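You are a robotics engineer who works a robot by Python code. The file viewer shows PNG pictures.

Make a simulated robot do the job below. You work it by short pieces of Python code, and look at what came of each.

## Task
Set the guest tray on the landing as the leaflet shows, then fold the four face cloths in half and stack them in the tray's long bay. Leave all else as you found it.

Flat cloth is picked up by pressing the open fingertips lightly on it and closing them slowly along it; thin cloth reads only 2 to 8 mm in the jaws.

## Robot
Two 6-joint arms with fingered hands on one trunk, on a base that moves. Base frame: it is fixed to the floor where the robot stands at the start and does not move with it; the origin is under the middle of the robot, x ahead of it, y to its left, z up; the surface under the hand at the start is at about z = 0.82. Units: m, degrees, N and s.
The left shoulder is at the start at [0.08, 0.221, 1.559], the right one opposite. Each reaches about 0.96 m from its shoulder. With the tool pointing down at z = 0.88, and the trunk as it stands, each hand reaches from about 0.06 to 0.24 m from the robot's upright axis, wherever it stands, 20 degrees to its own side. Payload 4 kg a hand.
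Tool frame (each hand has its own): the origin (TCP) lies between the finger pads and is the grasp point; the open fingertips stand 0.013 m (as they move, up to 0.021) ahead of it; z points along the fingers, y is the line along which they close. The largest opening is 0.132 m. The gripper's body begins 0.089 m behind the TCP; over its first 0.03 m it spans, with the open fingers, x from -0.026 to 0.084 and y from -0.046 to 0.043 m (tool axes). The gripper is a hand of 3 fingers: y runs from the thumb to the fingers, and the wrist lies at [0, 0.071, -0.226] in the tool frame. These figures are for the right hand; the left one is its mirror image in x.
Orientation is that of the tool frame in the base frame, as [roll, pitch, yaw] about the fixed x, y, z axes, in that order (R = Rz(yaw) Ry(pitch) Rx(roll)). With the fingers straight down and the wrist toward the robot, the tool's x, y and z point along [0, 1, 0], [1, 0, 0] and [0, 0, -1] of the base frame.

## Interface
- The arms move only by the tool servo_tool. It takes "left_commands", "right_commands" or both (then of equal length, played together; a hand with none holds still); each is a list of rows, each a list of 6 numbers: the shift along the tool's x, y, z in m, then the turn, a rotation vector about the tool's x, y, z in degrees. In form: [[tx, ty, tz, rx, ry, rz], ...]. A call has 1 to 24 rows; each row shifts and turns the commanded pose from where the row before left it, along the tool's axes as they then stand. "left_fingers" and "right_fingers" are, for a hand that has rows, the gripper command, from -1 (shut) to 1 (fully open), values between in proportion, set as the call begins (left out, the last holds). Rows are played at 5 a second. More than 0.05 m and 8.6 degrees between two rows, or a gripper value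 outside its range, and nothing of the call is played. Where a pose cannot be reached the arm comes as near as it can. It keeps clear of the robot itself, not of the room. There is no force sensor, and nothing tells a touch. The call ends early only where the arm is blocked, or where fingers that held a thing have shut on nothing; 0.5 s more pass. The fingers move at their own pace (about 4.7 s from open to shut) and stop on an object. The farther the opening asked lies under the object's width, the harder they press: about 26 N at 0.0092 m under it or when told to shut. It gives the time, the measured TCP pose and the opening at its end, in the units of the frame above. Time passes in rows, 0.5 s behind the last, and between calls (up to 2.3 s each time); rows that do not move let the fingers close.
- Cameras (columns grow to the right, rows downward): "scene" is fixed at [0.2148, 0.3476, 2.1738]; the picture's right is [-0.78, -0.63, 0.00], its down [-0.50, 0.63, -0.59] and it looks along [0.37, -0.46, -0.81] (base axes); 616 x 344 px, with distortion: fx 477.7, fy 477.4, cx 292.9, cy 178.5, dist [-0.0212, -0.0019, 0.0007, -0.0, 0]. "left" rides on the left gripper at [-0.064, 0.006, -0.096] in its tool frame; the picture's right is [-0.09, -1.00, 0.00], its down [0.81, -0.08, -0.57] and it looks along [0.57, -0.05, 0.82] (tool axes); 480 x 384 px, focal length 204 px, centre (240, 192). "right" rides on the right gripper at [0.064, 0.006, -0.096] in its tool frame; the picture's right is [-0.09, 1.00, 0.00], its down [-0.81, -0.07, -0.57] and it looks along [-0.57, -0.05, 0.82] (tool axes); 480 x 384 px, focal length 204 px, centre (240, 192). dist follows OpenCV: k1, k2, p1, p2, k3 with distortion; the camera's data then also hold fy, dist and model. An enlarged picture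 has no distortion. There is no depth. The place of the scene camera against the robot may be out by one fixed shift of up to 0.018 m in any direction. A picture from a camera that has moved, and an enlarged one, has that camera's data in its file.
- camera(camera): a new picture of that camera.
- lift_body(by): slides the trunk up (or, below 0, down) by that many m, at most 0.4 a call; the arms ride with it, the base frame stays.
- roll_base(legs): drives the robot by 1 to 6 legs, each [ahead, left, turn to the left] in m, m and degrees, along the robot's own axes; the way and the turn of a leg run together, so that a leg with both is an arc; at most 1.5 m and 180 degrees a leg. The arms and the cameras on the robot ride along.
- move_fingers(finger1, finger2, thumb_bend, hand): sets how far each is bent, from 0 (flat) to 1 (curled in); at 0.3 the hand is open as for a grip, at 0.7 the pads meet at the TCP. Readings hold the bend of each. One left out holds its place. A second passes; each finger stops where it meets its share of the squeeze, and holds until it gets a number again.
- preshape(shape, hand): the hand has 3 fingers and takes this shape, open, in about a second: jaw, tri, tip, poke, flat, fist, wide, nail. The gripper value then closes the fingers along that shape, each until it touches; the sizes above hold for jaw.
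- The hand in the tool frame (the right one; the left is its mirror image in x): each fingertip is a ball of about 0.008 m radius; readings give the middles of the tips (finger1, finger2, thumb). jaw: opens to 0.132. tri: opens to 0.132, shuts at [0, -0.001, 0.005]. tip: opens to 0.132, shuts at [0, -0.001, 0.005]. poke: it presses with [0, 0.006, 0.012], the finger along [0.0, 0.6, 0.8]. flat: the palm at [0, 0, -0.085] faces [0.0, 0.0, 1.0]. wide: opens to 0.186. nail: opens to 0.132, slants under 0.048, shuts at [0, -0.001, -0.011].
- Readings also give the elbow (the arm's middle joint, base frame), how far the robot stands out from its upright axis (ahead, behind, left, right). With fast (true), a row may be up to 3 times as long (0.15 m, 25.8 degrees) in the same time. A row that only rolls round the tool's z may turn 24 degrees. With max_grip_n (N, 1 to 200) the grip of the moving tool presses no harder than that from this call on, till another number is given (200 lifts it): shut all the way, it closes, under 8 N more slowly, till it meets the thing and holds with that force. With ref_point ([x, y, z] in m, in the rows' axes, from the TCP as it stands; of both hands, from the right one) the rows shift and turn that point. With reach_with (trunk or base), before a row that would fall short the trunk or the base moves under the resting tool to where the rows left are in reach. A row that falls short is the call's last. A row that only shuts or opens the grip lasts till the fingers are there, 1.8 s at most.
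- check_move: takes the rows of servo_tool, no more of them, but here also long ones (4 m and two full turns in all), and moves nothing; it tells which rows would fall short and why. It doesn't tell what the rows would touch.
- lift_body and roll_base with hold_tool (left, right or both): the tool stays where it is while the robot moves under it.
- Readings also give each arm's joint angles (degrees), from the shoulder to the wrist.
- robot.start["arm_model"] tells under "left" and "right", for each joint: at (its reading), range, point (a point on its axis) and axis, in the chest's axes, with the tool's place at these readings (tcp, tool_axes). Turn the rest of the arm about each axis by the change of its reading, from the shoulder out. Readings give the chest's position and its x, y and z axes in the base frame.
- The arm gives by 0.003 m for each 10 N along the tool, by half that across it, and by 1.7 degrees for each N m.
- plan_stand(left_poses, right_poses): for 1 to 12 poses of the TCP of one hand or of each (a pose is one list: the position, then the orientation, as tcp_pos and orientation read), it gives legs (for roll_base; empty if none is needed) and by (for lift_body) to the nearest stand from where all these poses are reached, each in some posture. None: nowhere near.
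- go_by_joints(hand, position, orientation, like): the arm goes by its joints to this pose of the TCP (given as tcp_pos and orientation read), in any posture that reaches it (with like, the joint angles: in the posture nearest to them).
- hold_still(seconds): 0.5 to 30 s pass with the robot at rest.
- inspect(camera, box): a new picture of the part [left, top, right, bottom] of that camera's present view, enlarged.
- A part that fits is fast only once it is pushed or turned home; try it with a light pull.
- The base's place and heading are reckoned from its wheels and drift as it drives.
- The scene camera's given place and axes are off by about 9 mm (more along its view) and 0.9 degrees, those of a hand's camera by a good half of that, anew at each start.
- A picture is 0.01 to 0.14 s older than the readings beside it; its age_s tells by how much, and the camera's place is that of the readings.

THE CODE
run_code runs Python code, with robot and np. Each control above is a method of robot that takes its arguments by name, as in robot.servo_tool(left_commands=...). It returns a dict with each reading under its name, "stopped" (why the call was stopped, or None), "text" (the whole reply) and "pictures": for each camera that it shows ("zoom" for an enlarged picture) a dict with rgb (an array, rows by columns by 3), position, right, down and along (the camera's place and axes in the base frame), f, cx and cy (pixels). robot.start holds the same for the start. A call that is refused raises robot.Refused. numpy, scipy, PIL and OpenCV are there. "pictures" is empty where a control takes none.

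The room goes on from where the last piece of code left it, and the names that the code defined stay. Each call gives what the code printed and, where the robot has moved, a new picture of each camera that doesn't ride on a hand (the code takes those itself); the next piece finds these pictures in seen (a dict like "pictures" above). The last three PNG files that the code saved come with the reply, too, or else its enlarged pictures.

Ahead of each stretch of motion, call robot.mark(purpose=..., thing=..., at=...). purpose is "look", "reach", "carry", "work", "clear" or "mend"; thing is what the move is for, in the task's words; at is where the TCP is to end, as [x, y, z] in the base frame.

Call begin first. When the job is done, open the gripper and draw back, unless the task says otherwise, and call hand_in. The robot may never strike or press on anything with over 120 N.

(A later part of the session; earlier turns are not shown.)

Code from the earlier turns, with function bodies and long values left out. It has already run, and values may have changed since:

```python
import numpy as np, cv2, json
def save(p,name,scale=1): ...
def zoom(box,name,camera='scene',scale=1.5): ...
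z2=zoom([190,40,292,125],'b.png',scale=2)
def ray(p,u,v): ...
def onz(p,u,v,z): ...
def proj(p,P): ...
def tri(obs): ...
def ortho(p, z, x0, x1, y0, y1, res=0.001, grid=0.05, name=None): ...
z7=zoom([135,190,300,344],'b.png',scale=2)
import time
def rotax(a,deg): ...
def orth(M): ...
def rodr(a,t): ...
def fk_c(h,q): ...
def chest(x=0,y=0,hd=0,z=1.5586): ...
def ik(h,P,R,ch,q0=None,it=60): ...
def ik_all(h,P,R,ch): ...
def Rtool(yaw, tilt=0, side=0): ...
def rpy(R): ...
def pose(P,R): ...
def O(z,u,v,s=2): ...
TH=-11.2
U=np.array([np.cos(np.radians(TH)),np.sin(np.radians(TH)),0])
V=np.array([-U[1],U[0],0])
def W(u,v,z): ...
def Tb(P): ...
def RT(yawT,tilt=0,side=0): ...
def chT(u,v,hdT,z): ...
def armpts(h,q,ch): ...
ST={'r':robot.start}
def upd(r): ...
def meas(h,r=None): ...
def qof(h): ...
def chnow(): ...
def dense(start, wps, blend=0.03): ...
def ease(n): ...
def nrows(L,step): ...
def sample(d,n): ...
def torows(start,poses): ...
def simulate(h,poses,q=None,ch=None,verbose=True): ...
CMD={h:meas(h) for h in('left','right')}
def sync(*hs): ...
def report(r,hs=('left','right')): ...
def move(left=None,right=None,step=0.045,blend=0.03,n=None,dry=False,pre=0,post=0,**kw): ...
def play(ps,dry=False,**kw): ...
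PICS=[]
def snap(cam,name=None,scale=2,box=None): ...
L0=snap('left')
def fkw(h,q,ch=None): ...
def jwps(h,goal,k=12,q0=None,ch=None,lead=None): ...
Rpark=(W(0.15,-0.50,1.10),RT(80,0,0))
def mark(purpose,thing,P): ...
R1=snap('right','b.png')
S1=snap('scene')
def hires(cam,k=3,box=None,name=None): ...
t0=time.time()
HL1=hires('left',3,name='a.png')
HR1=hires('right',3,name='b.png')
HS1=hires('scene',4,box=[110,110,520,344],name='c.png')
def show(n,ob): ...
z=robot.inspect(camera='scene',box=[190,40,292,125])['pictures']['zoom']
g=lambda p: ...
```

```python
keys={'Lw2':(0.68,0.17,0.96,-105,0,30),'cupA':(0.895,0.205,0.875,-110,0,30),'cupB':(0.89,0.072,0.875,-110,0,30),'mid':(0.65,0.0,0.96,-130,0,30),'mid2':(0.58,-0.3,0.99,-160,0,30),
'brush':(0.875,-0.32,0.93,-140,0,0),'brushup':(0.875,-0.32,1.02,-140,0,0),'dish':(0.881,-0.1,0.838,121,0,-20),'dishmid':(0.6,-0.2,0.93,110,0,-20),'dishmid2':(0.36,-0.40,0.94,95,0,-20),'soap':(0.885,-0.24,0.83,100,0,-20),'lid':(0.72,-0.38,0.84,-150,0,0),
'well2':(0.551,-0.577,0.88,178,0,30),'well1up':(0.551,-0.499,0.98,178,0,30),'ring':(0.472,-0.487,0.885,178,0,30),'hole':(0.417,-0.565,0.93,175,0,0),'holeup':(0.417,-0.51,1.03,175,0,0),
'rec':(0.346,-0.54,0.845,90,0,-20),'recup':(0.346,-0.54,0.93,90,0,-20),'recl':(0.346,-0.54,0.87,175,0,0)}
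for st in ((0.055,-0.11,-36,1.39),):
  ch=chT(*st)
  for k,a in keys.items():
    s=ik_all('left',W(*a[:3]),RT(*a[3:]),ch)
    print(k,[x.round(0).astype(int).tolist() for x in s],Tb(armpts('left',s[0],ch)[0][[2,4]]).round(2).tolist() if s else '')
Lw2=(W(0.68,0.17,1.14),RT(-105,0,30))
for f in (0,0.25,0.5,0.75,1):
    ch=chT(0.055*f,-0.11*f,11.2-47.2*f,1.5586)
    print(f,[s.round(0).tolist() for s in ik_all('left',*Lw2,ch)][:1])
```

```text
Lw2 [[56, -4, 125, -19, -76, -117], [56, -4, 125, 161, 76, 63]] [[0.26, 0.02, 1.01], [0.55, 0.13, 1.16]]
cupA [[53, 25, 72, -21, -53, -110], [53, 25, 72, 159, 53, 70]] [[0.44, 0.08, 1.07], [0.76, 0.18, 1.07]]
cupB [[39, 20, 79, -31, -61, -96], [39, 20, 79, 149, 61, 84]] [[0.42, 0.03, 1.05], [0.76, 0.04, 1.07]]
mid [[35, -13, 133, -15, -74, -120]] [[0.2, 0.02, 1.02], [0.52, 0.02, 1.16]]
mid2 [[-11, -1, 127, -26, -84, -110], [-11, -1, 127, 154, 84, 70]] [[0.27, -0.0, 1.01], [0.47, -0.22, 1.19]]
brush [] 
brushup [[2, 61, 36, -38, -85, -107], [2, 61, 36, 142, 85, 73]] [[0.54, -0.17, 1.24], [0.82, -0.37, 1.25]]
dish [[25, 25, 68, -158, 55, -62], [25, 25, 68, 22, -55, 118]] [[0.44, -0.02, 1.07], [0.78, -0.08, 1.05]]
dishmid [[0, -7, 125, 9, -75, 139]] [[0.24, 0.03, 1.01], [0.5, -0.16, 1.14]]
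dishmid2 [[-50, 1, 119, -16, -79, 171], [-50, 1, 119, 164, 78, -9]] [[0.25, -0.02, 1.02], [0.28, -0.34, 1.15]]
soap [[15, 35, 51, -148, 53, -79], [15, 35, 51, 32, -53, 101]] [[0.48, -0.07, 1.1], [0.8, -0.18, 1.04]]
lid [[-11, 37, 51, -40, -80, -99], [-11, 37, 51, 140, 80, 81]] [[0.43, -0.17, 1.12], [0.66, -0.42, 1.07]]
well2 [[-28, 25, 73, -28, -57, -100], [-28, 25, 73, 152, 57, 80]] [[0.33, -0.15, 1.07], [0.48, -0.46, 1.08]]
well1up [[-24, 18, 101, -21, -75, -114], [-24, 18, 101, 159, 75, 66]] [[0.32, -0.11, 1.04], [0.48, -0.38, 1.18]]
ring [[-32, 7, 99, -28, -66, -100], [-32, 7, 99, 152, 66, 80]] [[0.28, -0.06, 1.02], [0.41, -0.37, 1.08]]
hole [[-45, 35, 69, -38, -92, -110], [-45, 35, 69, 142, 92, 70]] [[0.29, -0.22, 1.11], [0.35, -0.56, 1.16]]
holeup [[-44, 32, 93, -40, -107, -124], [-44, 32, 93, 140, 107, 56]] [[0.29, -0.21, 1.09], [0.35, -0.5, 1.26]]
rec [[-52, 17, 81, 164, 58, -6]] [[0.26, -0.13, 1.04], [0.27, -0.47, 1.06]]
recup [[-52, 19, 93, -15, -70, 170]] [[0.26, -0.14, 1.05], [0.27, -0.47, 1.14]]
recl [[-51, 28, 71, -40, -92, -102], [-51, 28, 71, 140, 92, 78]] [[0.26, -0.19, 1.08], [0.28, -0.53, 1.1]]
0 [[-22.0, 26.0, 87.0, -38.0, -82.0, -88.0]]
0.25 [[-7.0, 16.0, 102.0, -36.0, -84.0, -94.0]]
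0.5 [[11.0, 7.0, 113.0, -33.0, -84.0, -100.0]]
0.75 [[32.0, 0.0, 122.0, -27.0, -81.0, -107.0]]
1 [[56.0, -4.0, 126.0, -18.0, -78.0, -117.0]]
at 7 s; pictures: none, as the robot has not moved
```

```python
st=(0.025,-0.13,-33,1.37)
keys.update(brush=(0.875,-0.32,0.93,180,0,0),blue=(0.645,-0.6,0.885,178,0,30),pink=(0.81,-0.42,0.885,-150,0,30))
ch=chT(*st)
for k,a in keys.items():
    s=ik_all('left',W(*a[:3]),RT(*a[3:]),ch); s=[x for x in s if x[4]<0]
    print(k,[x.round(0).astype(int).tolist() for x in s])
for f in (0,0.5,0.75,1):
    ch=chT(st[0]*f,st[1]*f,11.2+(st[2]-11.2)*f,1.5586)
    print(f,[s.round(0).tolist() for s in ik_all('left',*Lw2,ch)][:1],[s.round(0).tolist() for s in ik_all('right',*Rpark,ch)][:1])
def leg_to(u,v,hdT):
    # one arc leg that ends at the given stand
    x,y,h=ST['r']['robot x, y, heading']; d=W(u,v,0)-np.array([x,y,0]); d=rotax([0,0,1],-h)@d; th=np.radians(hdT+TH-h)
    if abs(th)<1e-4: return [float(d[0]),float(d[1]),0.0]
    A=np.array([[np.sin(th),-(1-np.cos(th))],[1-np.cos(th),np.sin(th)]])/th
    a=np.linalg.solve(A,d[:2]); return [float(a[0]),float(a[1]),float(np.degrees(th))]
print(leg_to(*st[:3]))
mark('reach','cup',Lw2[0])
move(left=[Lw2])
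HL2=hires('left',2)
```

```text
Lw2 [[52, 3, 121, -19, -79, -117]]
cupA [[50, 32, 64, -22, -52, -109]]
cupB [[36, 27, 72, -30, -60, -97]]
mid [[34, -6, 130, -14, -78, -123]]
mid2 [[-8, 3, 126, -22, -85, -115]]
brush [[4, 58, 31, -23, -55, -143]]
brushup []
dish [[24, 32, 61, 23, -55, 116]]
dishmid [[3, -2, 123, 12, -79, 135]]
dishmid2 [[-47, 1, 122, -12, -81, 165]]
soap [[15, 42, 41, 34, -52, 97]]
lid [[-11, 41, 47, -39, -78, -101]]
well2 [[-27, 27, 73, -24, -58, -106]]
well1up [[-22, 20, 100, -17, -75, -118]]
ring [[-30, 8, 100, -24, -67, -107]]
hole [[-44, 35, 72, -38, -92, -115]]
holeup [[-42, 33, 94, -39, -107, -128]]
rec [[-50, 16, 86, -12, -60, 168]]
recup [[-50, 19, 96, -11, -73, 165]]
recl [[-50, 27, 75, -39, -93, -107]]
blue [[-21, 41, 50, -21, -47, -109]]
pink [[-5, 38, 55, -33, -56, -92]]
0 [[-22.0, 26.0, 87.0, -38.0, -82.0, -88.0]] [[91.0, -19.0, 138.0, -13.0, -81.0, -163.0]]
0.5 [[10.0, 10.0, 110.0, -32.0, -83.0, -100.0]] [[39.0, -30.0, 145.0, -30.0, -87.0, -136.0]]
0.75 [[30.0, 5.0, 117.0, -27.0, -80.0, -108.0]] [[11.0, -28.0, 144.0, -37.0, -96.0, -123.0]]
1 [[52.0, 2.0, 120.0, -19.0, -77.0, -117.0]] [[-13.0, -24.0, 141.0, -41.0, -105.0, -116.0]]
[0.05002974650803034, -0.12627842441720902, -44.2]
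left T [0.6792 0.1701 1.1403] err mm [-0.8  0.1  0.3] deg 0.22 w 0.1314 q [-22.  26.  88. -38. -83. -89.]
stopped None clock 8.8 chest z 1.559
at 9 s; pictures: scene, 094_zoom.png, 095_zoom.png, 096_zoom.png
```

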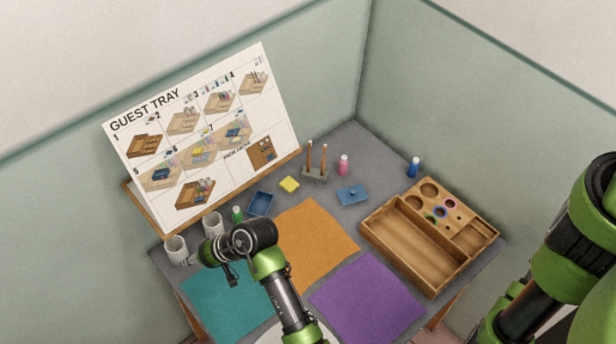

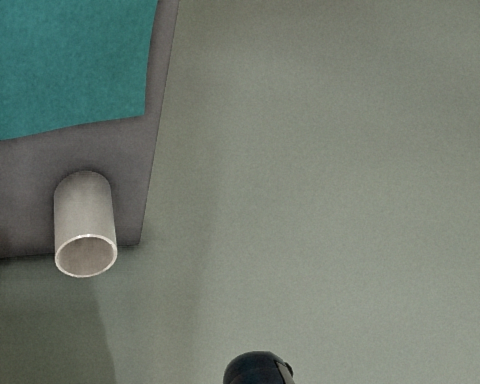

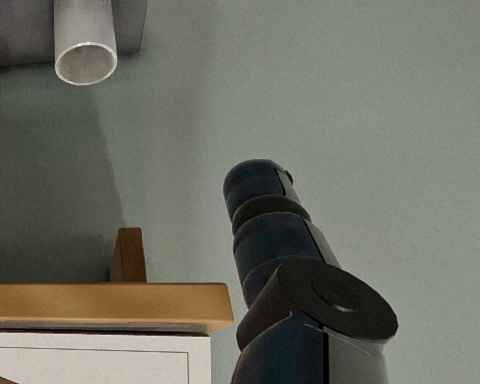

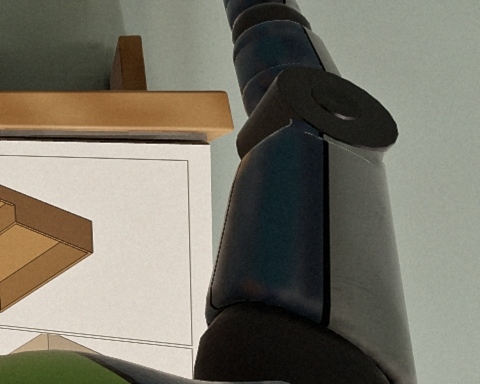

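```python
HL2=hires('left',3,name='a.png')
HS2=hires('scene',4,box=[110,110,520,344])
save(HS2,'b.png')
```

```text
at 9 s; pictures: a.png, b.png
```

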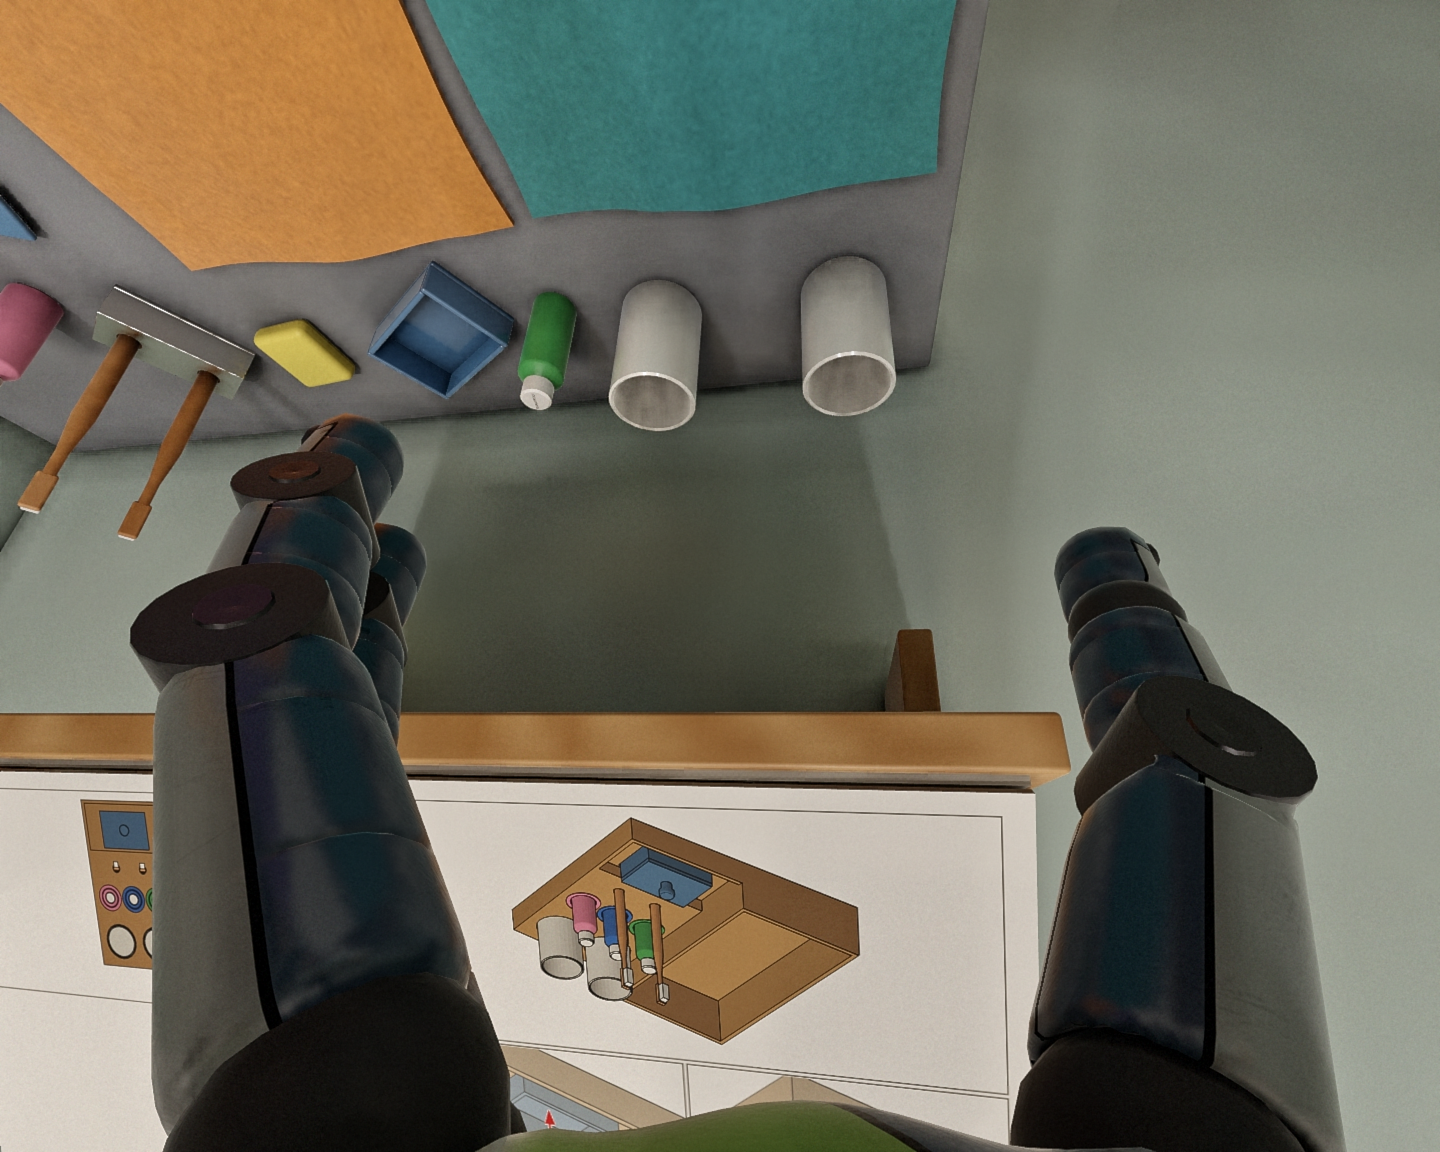

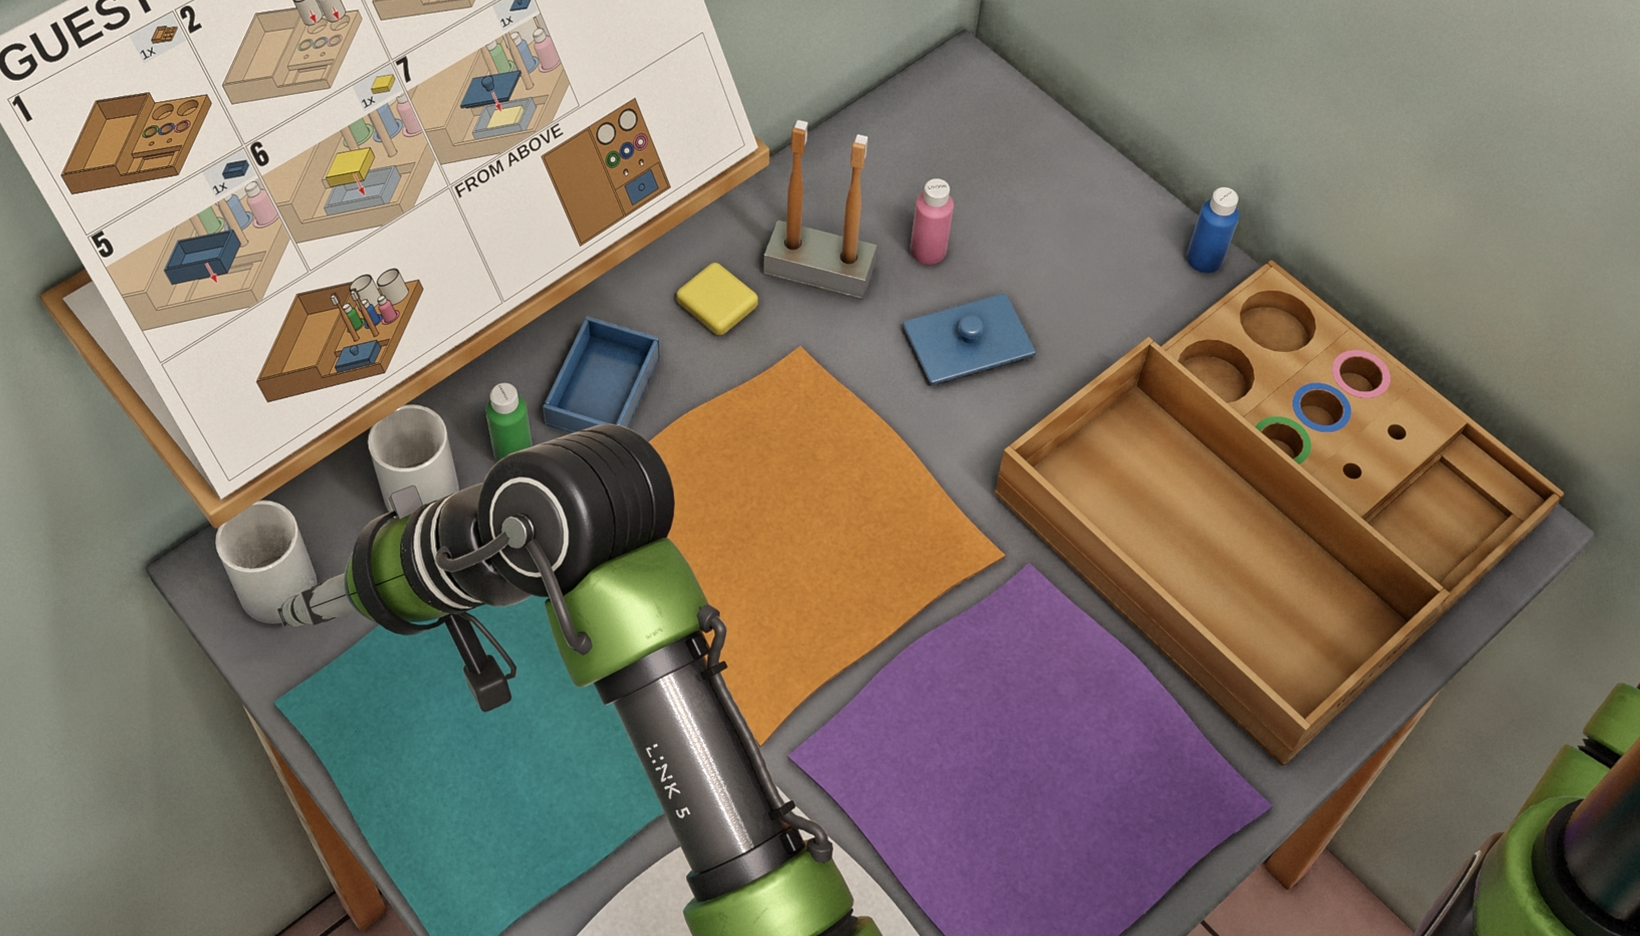

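```python
show('shelf bottom',[(HL1,1057,514),(HL2,1059,714)])
show('leaflet frame',[(HL1,1011,613),(HL2,1002,817)])
show('teal FL',[(HL1,871,243),(HL2,937,173)])
show('orange FL',[(HL1,490,267),(HL2,514,225)])
show('orange FR',[(HL1,157,289),(HL2,191,270)])
show('green cap',[(HL1,490,414),(HL2,536,398),(HR1,1376,937)])
show('cupA',[(HL1,799,416),(HL2,849,383),(L0,70,67.5)])
def onu(p,u,v,uu):
    o,d=ray(p,u,v); return o+d*(uu-o@U)/(d@U)
def onv(p,u,v,vv):
    o,d=ray(p,u,v); return o+d*(vv-o@V)/(d@V)
b=onu(HL2,885,680,0.978); print('bracket back',Tb(b).round(3),'front',Tb(onz(HL2,900,630,b[2])).round(3),Tb(onz(HL2,931,630,b[2])).round(3))
snap('left','a.png',2,[270,195,370,275]);
```

```text
shelf bottom [0.7721 0.2551 1.1484] [0.0004, 0.0004]
leaflet frame [0.7772 0.2366 1.1767] [0.0003, 0.0003]
teal FL [0.8129 0.2576 0.8295] [0.0001, 0.0001]
orange FL [ 0.8106 -0.0053  0.8228] [0.0001, 0.0001]
orange FR [ 0.805  -0.2504  0.8282] [0.0006, 0.0006]
green cap [ 0.8872 -0.0136  0.8985] [0.006, 0.0013, 0.0058]
cupA [0.8977 0.2048 0.8991] [0.0017, 0.0022, 0.0032]
bracket back [0.978 0.222 1.08 ] front [0.885 0.224 1.08 ] [0.886 0.239 1.08 ]
at 9 s; pictures: a.png
```

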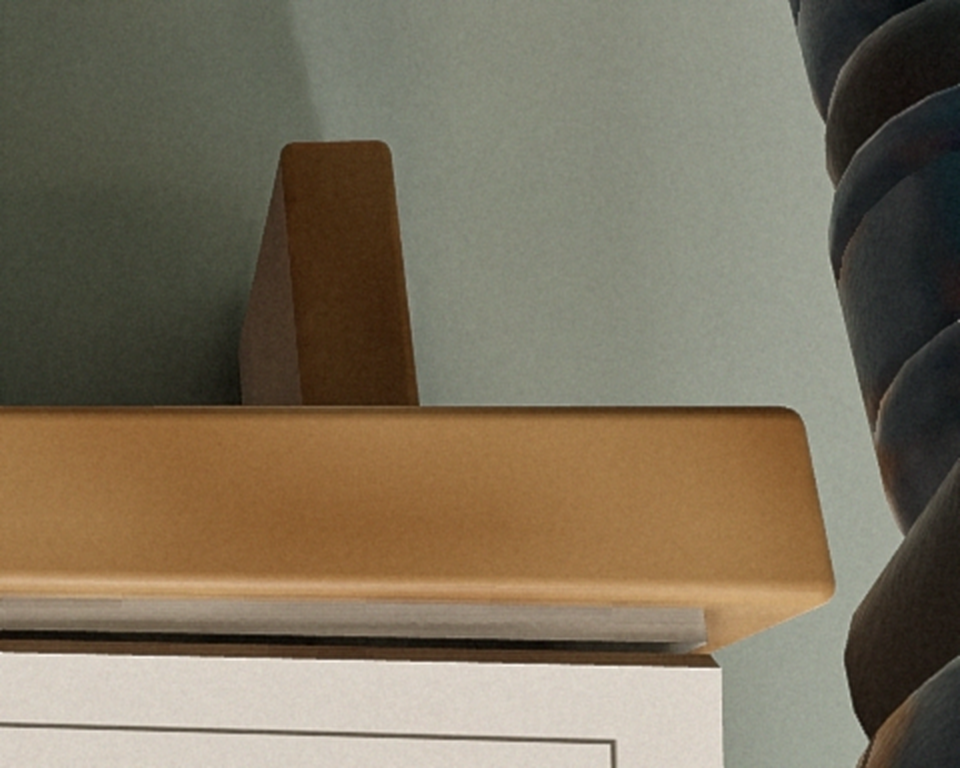

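```python
mark('reach','cup',W(0.68,0.17,0.95))
r=upd(robot.roll_base(legs=[leg_to(*st[:3])],hold_tool='both')); print(r['text'])
report(r)
print(Tb([*r['robot x, y, heading'][:2],0]),r['robot x, y, heading'][2]-TH)
```

```text
clock: 11.6
left_tcp_pos: [0.6991, 0.0322, 1.1401]
left_orientation: [-179.8, -30.0, -26.5]
left_grip_width: 0.1314
left_shape: jaw
left_bend: [0.3, 0.3, 0.3]
left_fingertips: [[-0.0117, 0.073, 0.0046], [0.0118, 0.0742, 0.0048], [-0.0001, -0.0752, 0.0041]]
left_joint angles: [-3.7, 13.8, 0.0, 105.1, -35.7, -84.4, -95.3]
left_elbow: [0.262, 0.116, 1.204]
right_tcp_pos: [0.0462, -0.5178, 1.1009]
right_orientation: [179.8, -0.1, 158.6]
right_grip_width: 0.132
right_shape: jaw
right_bend: [0.3, 0.3, 0.3]
right_fingertips: [[0.0124, 0.0741, 0.005], [-0.0109, 0.0748, 0.0044], [0.0003, -0.0749, 0.0048]]
right_joint angles: [64.6, -27.9, 0.0, 144.1, -20.5, -81.8, -150.6]
right_elbow: [0.007, -0.135, 1.21]
trunk travel left (down, up): [-0.812, 0.028]
robot x, y, heading: [0.0104, -0.0411, -14.2]
stands out: [0.68, 0.29, 0.32, 0.54]
chest position: [0.0126, -0.041, 1.559]
chest axes: [[0.9701, -0.2428, -0.0014], [0.2428, 0.9701, 0.0], [0.0013, -0.0004, 1.0]]
cut short: leg 1
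left T [0.6795 0.1674 1.1401] err mm [-0.5 -2.6  0.1] deg 0.26 w 0.1314 q [ -4.  14. 105. -36. -84. -95.]
right T [ 0.1459 -0.499   1.1009] err mm [-4.1  1.   0.9] deg 0.30 w 0.132 q [  65.  -28.  144.  -20.  -82. -151.]
stopped None clock 11.6 chest z 1.559
[ 0.01818497 -0.03829722  0.        ] -3.0
at 12 s; pictures: scene
```

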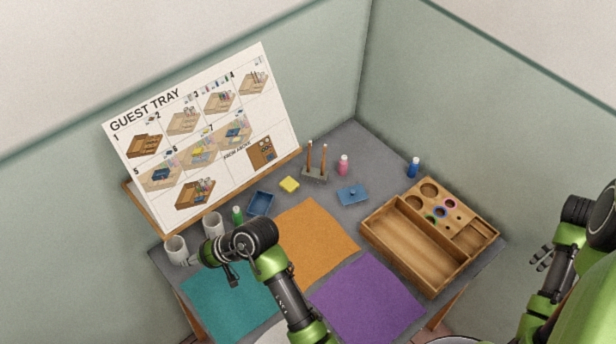

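```python
sync()
def relpose(pose_,chF,chN=None):
    # pose that stands to the present chest as pose_ does to chest chF
    c,Rc=chN or chnow(); cF,RF=chF
    return c+Rc@RF.T@(pose_[0]-cF),Rc@RF.T@pose_[1]
def chk(h,poses):
    return robot.check_move(**{h+'_commands':torows(CMD[h],poses)})['text'].split('\n')[0]
for Rp in ((W(0.15,-0.50,1.10),RT(80)),(W(0.15,-0.50,0.92),RT(80)),(W(0.17,-0.52,0.92),RT(80)),(W(0.17,-0.52,0.90),RT(70))):
    ps=[(CMD['right'][0]*(1-a)+Rp[0]*a,Rp[1]) for a in(0.3,0.6,1)]
    ps+=[relpose(Rp,chT(0.018+0.007*f,-0.038-0.092*f,-3-30*f,1.559)) for f in np.linspace(0.1,1,10)]
    if Rp[0][2]<1: ps+=[relpose(Rp,chT(*st[:3],z)) for z in(1.5,1.45,1.4,1.37)]
    q,_=simulate('right',ps); print(chk('right',ps))
```

```text
right ik err 0.0001 max dq 8 qend [ -13.  -24.  141.  -41. -105. -116.] qmin [ -13.  -30.  141.  -41. -105. -150.] qmax [  63.  -24.  145.  -21.  -82. -116.] elbow zmin 1.20 vmin -0.28 wrist vmin -0.430
right hand would fall short: row 4, 5, 6, 7, 8, 9, 10, 11, 12, 13 (row 4: the arm would meet the robot's body; short by 0.012 m and 1.0 degrees; another posture of the arm reaches the last pose; with reach_with the robot looks for a place from which the rows are in reach)
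right ik err 0.0001 max dq 13 qend [ -13.  -23.  143.  -41. -106. -117.] qmin [ -13.  -32.  113.  -41. -106. -146.] qmax [ 64. -23. 143. -22. -53. -95.] elbow zmin 1.20 vmin -0.28 wrist vmin -0.430
right hand would fall short: row 4, 5, 6, 7, 8, 9, 10, 11, 12, 13, 14, 15, 16, 17 (row 4: the arm would meet the robot's body; short by 0.018 m and 2.0 degrees; another posture of the arm reaches the last pose; with reach_with the robot looks for a place from which the rows are in reach)
right ik err 0.0001 max dq 14 qend [ -10.  -19.  139.  -40. -105. -120.] qmin [ -10.  -29.  110.  -40. -105. -145.] qmax [ 63. -19. 139. -22. -56. -99.] elbow zmin 1.19 vmin -0.27 wrist vmin -0.450
right hand would fall short: row 4, 5, 6, 7, 8, 9, 10, 11, 12, 13, 14, 15, 16, 17 (row 4: the arm would meet the robot's body; short by 0.01 m and 1.0 degrees; another posture of the arm reaches the last pose; with reach_with the robot looks for a place from which the rows are in reach)
right ik err 0.0000 max dq 17 qend [ -10.  -18.  135.  -43. -109. -110.] qmin [ -10.  -27.  105.  -43. -109. -134.] qmax [ 60. -18. 135. -29. -60. -89.] elbow zmin 1.19 vmin -0.27 wrist vmin -0.453
right hand would fall short: row 8, 9, 10, 11, 12, 13, 14, 15, 16, 17 (row 8: the arm would meet the robot's body; short by 0.03 m and 3.0 degrees; another posture of the arm reaches the last pose; with reach_with the robot looks for a place from which the rows are in reach)
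at 12 s; pictures: scene
```

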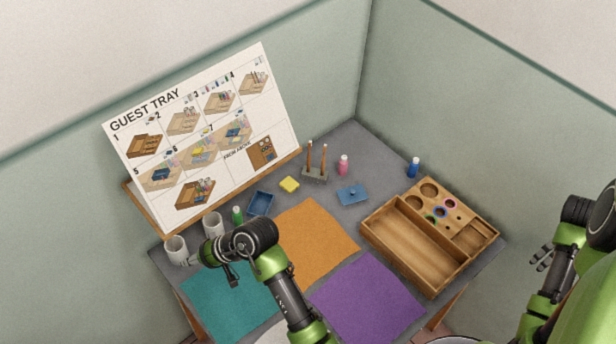

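```python
u0,v0=Tb([*ST['r']['robot x, y, heading'][:2],0])[:2]; h0=ST['r']['robot x, y, heading'][2]-TH
for st in ((0.0,-0.08,-45,1.37),(0.0,-0.07,-46,1.37)):
    Rp=CMD['right']
    ps=[relpose(Rp,chT(u0+(st[0]-u0)*f,v0+(st[1]-v0)*f,h0+(st[2]-h0)*f,1.559)) for f in np.linspace(0.05,1,20)]
    q,_=simulate('right',ps); print(q[::3,:3].round(0).tolist()); print(chk('right',ps))
    Lp=CMD['left']
    ps=[relpose(Lp,chT(u0+(st[0]-u0)*f,v0+(st[1]-v0)*f,h0+(st[2]-h0)*f,1.559)) for f in np.linspace(0.05,1,20)]
    q,_=simulate('left',ps); print(chk('left',ps))
st=(0.0,-0.08,-45,1.37)
ch=chT(*st)
for k,a in keys.items():
    s=ik_all('left',W(*a[:3]),RT(*a[3:]),ch); s=[x for x in s if x[4]<0]
    print(k,[x.round(0).astype(int).tolist() for x in s], chk('left',[relpose((W(*a[:3]),RT(*a[3:])),ch)])[:150])
```

```text
right ik err 0.0000 max dq 6 qend [ -17.   -9.  130.  -39. -103. -123.] qmin [ -17.  -28.  130.  -39. -103. -147.] qmax [  58.   -9.  144.  -23.  -83. -123.] elbow zmin 1.18 vmin -0.27 wrist vmin -0.419
[[58.0, -28.0, 144.0], [43.0, -27.0, 143.0], [28.0, -25.0, 142.0], [15.0, -22.0, 140.0], [4.0, -18.0, 138.0], [-6.0, -14.0, 134.0], [-14.0, -10.0, 131.0]]
right hand would fall short: row 2, 3, 4, 5, 6, 7, 8, 9, 10, 11, 12, 13, 14, 15, 16, 17, 18, 19, 20 (row 2: the arm would meet the robot's body; short by 0.017 m and 2.0 degrees; another posture of the arm reaches the last pose; with reach_with the robot looks for a place from which the rows are in reach)
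left ik err 0.0000 max dq 4 qend [  63.    1.  121.  -20.  -77. -116.] qmin [  -1.    1.  106.  -35.  -84. -116.] qmax [ 63.  13. 121. -20. -77. -96.] elbow zmin 1.18 vmin 0.17 wrist vmin 0.154
every row is in reach
right ik err 0.0000 max dq 6 qend [ -16.   -8.  129.  -38. -102. -124.] qmin [ -16.  -28.  129.  -38. -102. -147.] qmax [  58.   -8.  144.  -23.  -83. -124.] elbow zmin 1.18 vmin -0.26 wrist vmin -0.420
[[58.0, -28.0, 144.0], [43.0, -27.0, 143.0], [28.0, -24.0, 142.0], [16.0, -21.0, 140.0], [4.0, -17.0, 137.0], [-5.0, -13.0, 133.0], [-14.0, -9.0, 130.0]]
right hand would fall short: row 2, 3, 4, 5, 6, 7, 8, 9, 10, 11, 12, 13, 14, 15, 16, 17, 18, 19, 20 (row 2: the arm would meet the robot's body; short by 0.017 m and 2.0 degrees; another posture of the arm reaches the last pose; with reach_with the robot looks for a place from which the rows are in reach)
left ik err 0.0000 max dq 4 qend [  63.    1.  121.  -21.  -78. -115.] qmin [  -1.    1.  106.  -35.  -84. -115.] qmax [ 63.  13. 121. -21. -78. -96.] elbow zmin 1.18 vmin 0.17 wrist vmin 0.154
every row is in reach
Lw2 [[63, 2, 122, -20, -79, -116]] every row is in reach
cupA [[61, 32, 64, -22, -52, -108]] every row is in reach
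cupB [[48, 27, 72, -31, -61, -96]] every row is in reach
mid [[45, -6, 130, -15, -78, -122]] every row is in reach
mid2 [[3, 4, 125, -23, -86, -114]] every row is in reach
brush [[15, 60, 27, -24, -53, -142]] every row is in reach
brushup [] left hand would fall short: row 1 (row 1: the arm is stretched; short by 0.006 m and 1.0 degrees; the last pose is in reach with the trunk moved by -0
dish [[35, 32, 61, 23, -54, 116]] left hand would fall short: row 1 (row 1: joint 6 at its end (1 is at the shoulder); short by 0.177 m and 46.0 degrees; another posture of the arm rea
dishmid [[13, -1, 123, 11, -79, 136]] left hand would fall short: row 1 (row 1: joint 6 at its end (1 is at the shoulder); short by 0.072 m and 44.0 degrees; another posture of the arm rea
dishmid2 [[-35, 2, 121, -12, -81, 165]] left hand would fall short: row 1 (row 1: joint 6 at its end (1 is at the shoulder); short by 0.064 m and 31.0 degrees; another posture of the arm rea
soap [[26, 43, 40, 34, -51, 98]] left hand would fall short: row 1 (row 1: joint 6 at its end (1 is at the shoulder); short by 0.156 m and 59.0 degrees; another posture of the arm rea
lid [[1, 43, 44, -39, -78, -100]] every row is in reach
well2 [[-16, 28, 72, -25, -57, -105]] every row is in reach
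well1up [[-11, 21, 99, -18, -75, -117]] every row is in reach
ring [[-19, 9, 99, -25, -67, -106]] every row is in reach
hole [[-32, 37, 70, -38, -92, -114]] every row is in reach
holeup [[-31, 34, 92, -39, -107, -128]] every row is in reach
rec [[-38, 17, 84, -13, -60, 168]] left hand would fall short: row 1 (row 1: joint 6 at its end (1 is at the shoulder); short by 0.059 m and 23.0 degrees; another posture of the arm rea
recup [[-38, 20, 95, -11, -72, 165]] left hand would fall short: row 1 (row 1: joint 6 at its end (1 is at the shoulder); short by 0.069 m and 28.0 degrees; another posture of the arm rea
recl [[-39, 29, 73, -39, -92, -107]] every row is in reach
blue [[-9, 42, 48, -22, -46, -108]] every row is in reach
pink [[7, 39, 53, -34, -55, -91]] every row is in reach
at 12 s; pictures: scene
```

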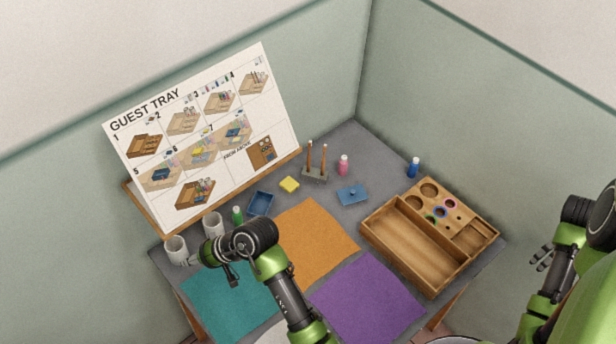

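```python
qn=qof('right')
for q1 in (55,45,35,25,15,5,-5,-17):
    qa=np.array([qn[0],-5,130,-25,-85,-140]); qb=qa.copy(); qb[0]=q1
    qs=[qn+(qa-qn)*a for a in(0.33,0.66,1)]+[qa+(qb-qa)*a for a in(0.25,0.5,0.75,1)]+[np.r_[q1,q2,130-(q2+5)*0.55,-25,-85,-140] for q2 in range(-7,-33,-2)]
    t=chk('right',[fkw('right',q) for q in qs])
    import re
    m=re.search(r'row (\d+)',t); print(q1, qs[int(m.group(1))-1][:3].round(0) if m else 'all', t[-170:-100] if m else '')
```

```text
55 [ 55. -27. 142.] 1 to the left; it does with the tool turned by [6.0, 14.0, 1.0] degree
45 [ 45. -27. 142.] 1 to the left; it does with the tool turned by [3.0, 15.0, 1.0] degree
35 [ 35. -27. 142.] to the left; it does with the tool turned by [-10.0, 11.0, 0.0] degree
25 [ 25. -27. 142.] to the left; it does with the tool turned by [-15.0, -2.0, 0.0] degree
15 all 
5 all 
-5 all 
-17 all
at 12 s; pictures: scene
```

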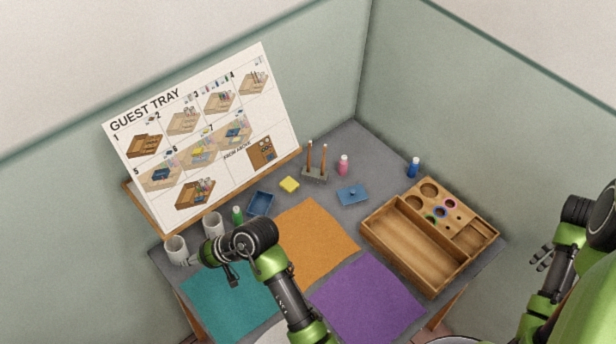

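```python
st=(0.0,-0.075,-45,1.37); midst=(-0.018,-0.035,-15)
way=[np.array([u0,v0,h0])+(np.array(midst)-[u0,v0,h0])*f for f in np.linspace(0.1,1,8)]+[np.array(midst)+(np.array(st[:3])-midst)*f for f in np.linspace(0.1,1,12)]
ps=[relpose(CMD['right'],chT(*w,1.559)) for w in way]
q,_=simulate('right',ps); print(q[::2,:3].round(0).tolist()); t=chk('right',ps); print(t)
def legs_to(stands):
    x,y,h=ST['r']['robot x, y, heading']; out=[]
    for u,v,hdT in stands:
        p=W(u,v,0); d=rotax([0,0,1],-h)@(p-np.array([x,y,0])); th=np.radians(hdT+TH-h)
        if abs(th)<1e-4: a=d[:2]
        else: a=np.linalg.solve(np.array([[np.sin(th),-(1-np.cos(th))],[1-np.cos(th),np.sin(th)]])/th,d[:2])
        out.append([float(a[0]),float(a[1]),float(np.degrees(th))]); x,y,h=p[0],p[1],hdT+TH
    return out
if t.startswith('every'):
    mark('reach','cup',W(0.68,0.17,0.95))
    r=upd(robot.roll_base(legs=legs_to([midst,st[:3]]),hold_tool='both')); report(r); print(r['text'][-200:])
    print(Tb([*r['robot x, y, heading'][:2],0]),r['robot x, y, heading'][2]-TH)
    sync(); HL3=hires('left',3); HR3=hires('right',3,name='a.png')
```

```text
right ik err 0.0000 max dq 6 qend [ -16.   -9.  129.  -38. -103. -124.] qmin [ -16.  -28.  129.  -38. -103. -148.] qmax [  60.   -9.  144.  -22.  -83. -124.] elbow zmin 1.18 vmin -0.27 wrist vmin -0.424
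[[60.0, -28.0, 144.0], [51.0, -26.0, 143.0], [42.0, -24.0, 141.0], [35.0, -22.0, 140.0], [25.0, -20.0, 139.0], [16.0, -18.0, 137.0], [8.0, -16.0, 136.0], [0.0, -14.0, 134.0], [-7.0, -12.0, 133.0], [-13.0, -10.0, 131.0]]
right hand would fall short: row 2, 3, 4, 5, 6, 7, 8, 9, 10, 11, 12, 13, 14, 15, 16, 17, 18, 19, 20 (row 2: the arm would meet the robot's body; short by 0.004 m and 0.0 degrees; another posture of the arm reaches the last pose; with reach_with the robot looks for a place from which the rows are in reach)
at 12 s; pictures: scene
```

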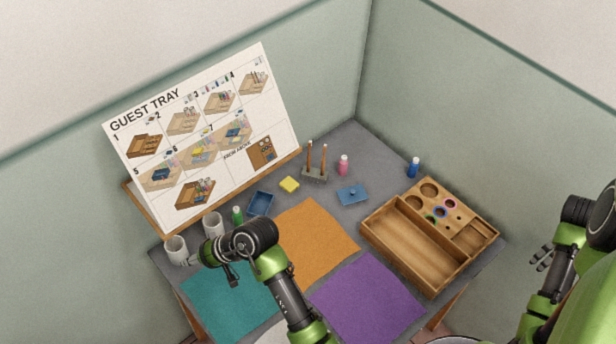

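```python
midst=(-0.015,-0.012,-12)
way=[np.array([u0,v0,h0])+(np.array(midst)-[u0,v0,h0])*f for f in np.linspace(0.1,1,8)]+[np.array(midst)+(np.array(st[:3])-midst)*f for f in np.linspace(0.1,1,12)]
ps=[relpose(CMD['right'],chT(*w,1.559)) for w in way]
q,_=simulate('right',ps); print(q[::2,:3].round(0).tolist()); t=chk('right',ps); print(t)
if t.startswith('every'):
    mark('reach','cup',W(0.68,0.17,0.95))
    r=upd(robot.roll_base(legs=legs_to([midst,st[:3]]),hold_tool='both')); report(r); print(r['text'][-200:])
    print(Tb([*r['robot x, y, heading'][:2],0]),r['robot x, y, heading'][2]-TH)
    sync(); HL3=hires('left',3); HR3=hires('right',3,name='a.png')
```

```text
right ik err 0.0000 max dq 7 qend [ -16.   -9.  129.  -38. -103. -124.] qmin [ -16.  -27.  129.  -38. -103. -149.] qmax [  61.   -9.  144.  -22.  -83. -124.] elbow zmin 1.18 vmin -0.26 wrist vmin -0.427
[[61.0, -27.0, 144.0], [55.0, -25.0, 142.0], [49.0, -23.0, 141.0], [43.0, -20.0, 139.0], [34.0, -19.0, 138.0], [23.0, -18.0, 137.0], [13.0, -16.0, 136.0], [4.0, -14.0, 134.0], [-5.0, -12.0, 133.0], [-13.0, -10.0, 131.0]]
every row is in reach
left T [0.6837 0.1526 1.1401] err mm [  4.1 -14.8   0. ] deg 1.41 w 0.1314 q [  62.    1.  122.  -20.  -78. -115.]
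right T [ 0.1367 -0.5027  1.1007] err mm [-9.1 -3.7 -0.2] deg 1.20 w 0.132 q [ -16.   -9.  130.  -38. -103. -124.]
stopped None clock 18.8 chest z 1.559
ing: [-0.0114, -0.0717, -57.0]
stands out: [0.46, 0.29, 0.73, 0.31]
chest position: [-0.013, -0.0739, 1.559]
chest axes: [[0.5414, -0.8407, -0.0012], [0.8407, 0.5414, -0.0006], [0.0012, -0.0006, 1.0]]
[ 0.00274371 -0.07254876  0.        ] -45.8
at 19 s; pictures: scene, a.png
```

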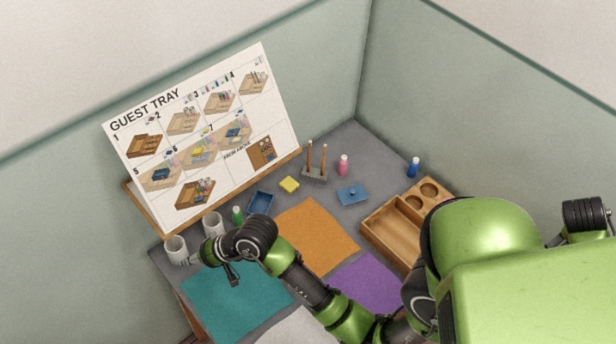

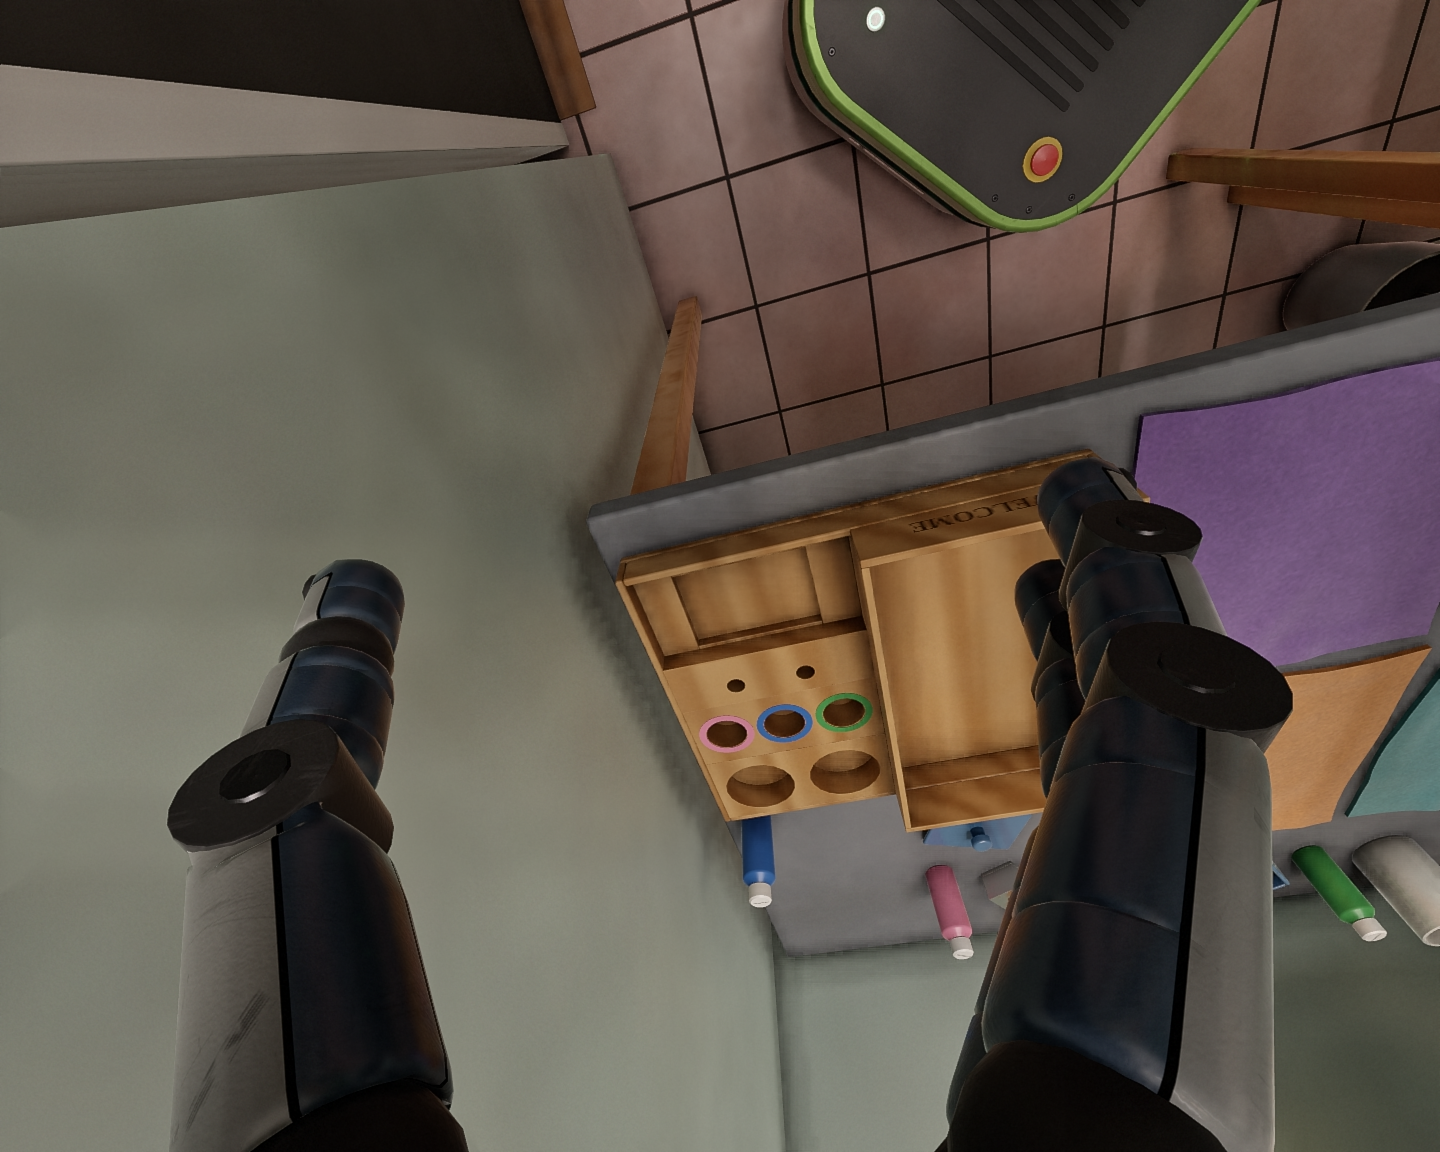

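```python
mark('reach','cup',CMD['left'][0]-[0,0,0.18])
r=upd(robot.lift_body(by=-0.18)); sync(); report(r); print(r['chest axes'],r['robot x, y, heading'])
HL4=hires('left',3,name='a.png'); HR4=hires('right',3,name='b.png')
```

```text
left T [0.6834 0.1532 0.9612] err mm [0. 0. 0.] deg 0.00 w 0.1314 q [  62.    1.  122.  -20.  -78. -115.]
right T [ 0.1362 -0.5023  0.9214] err mm [0. 0. 0.] deg 0.00 w 0.132 q [ -16.   -9.  130.  -38. -103. -124.]
stopped None clock 21.6 chest z 1.379
[[0.5414, -0.8408, -0.0011], [0.8408, 0.5414, -0.0007], [0.0012, -0.0005, 1.0]] [-0.0114, -0.0717, -57.0]
at 22 s; pictures: scene, a.png, b.png
```

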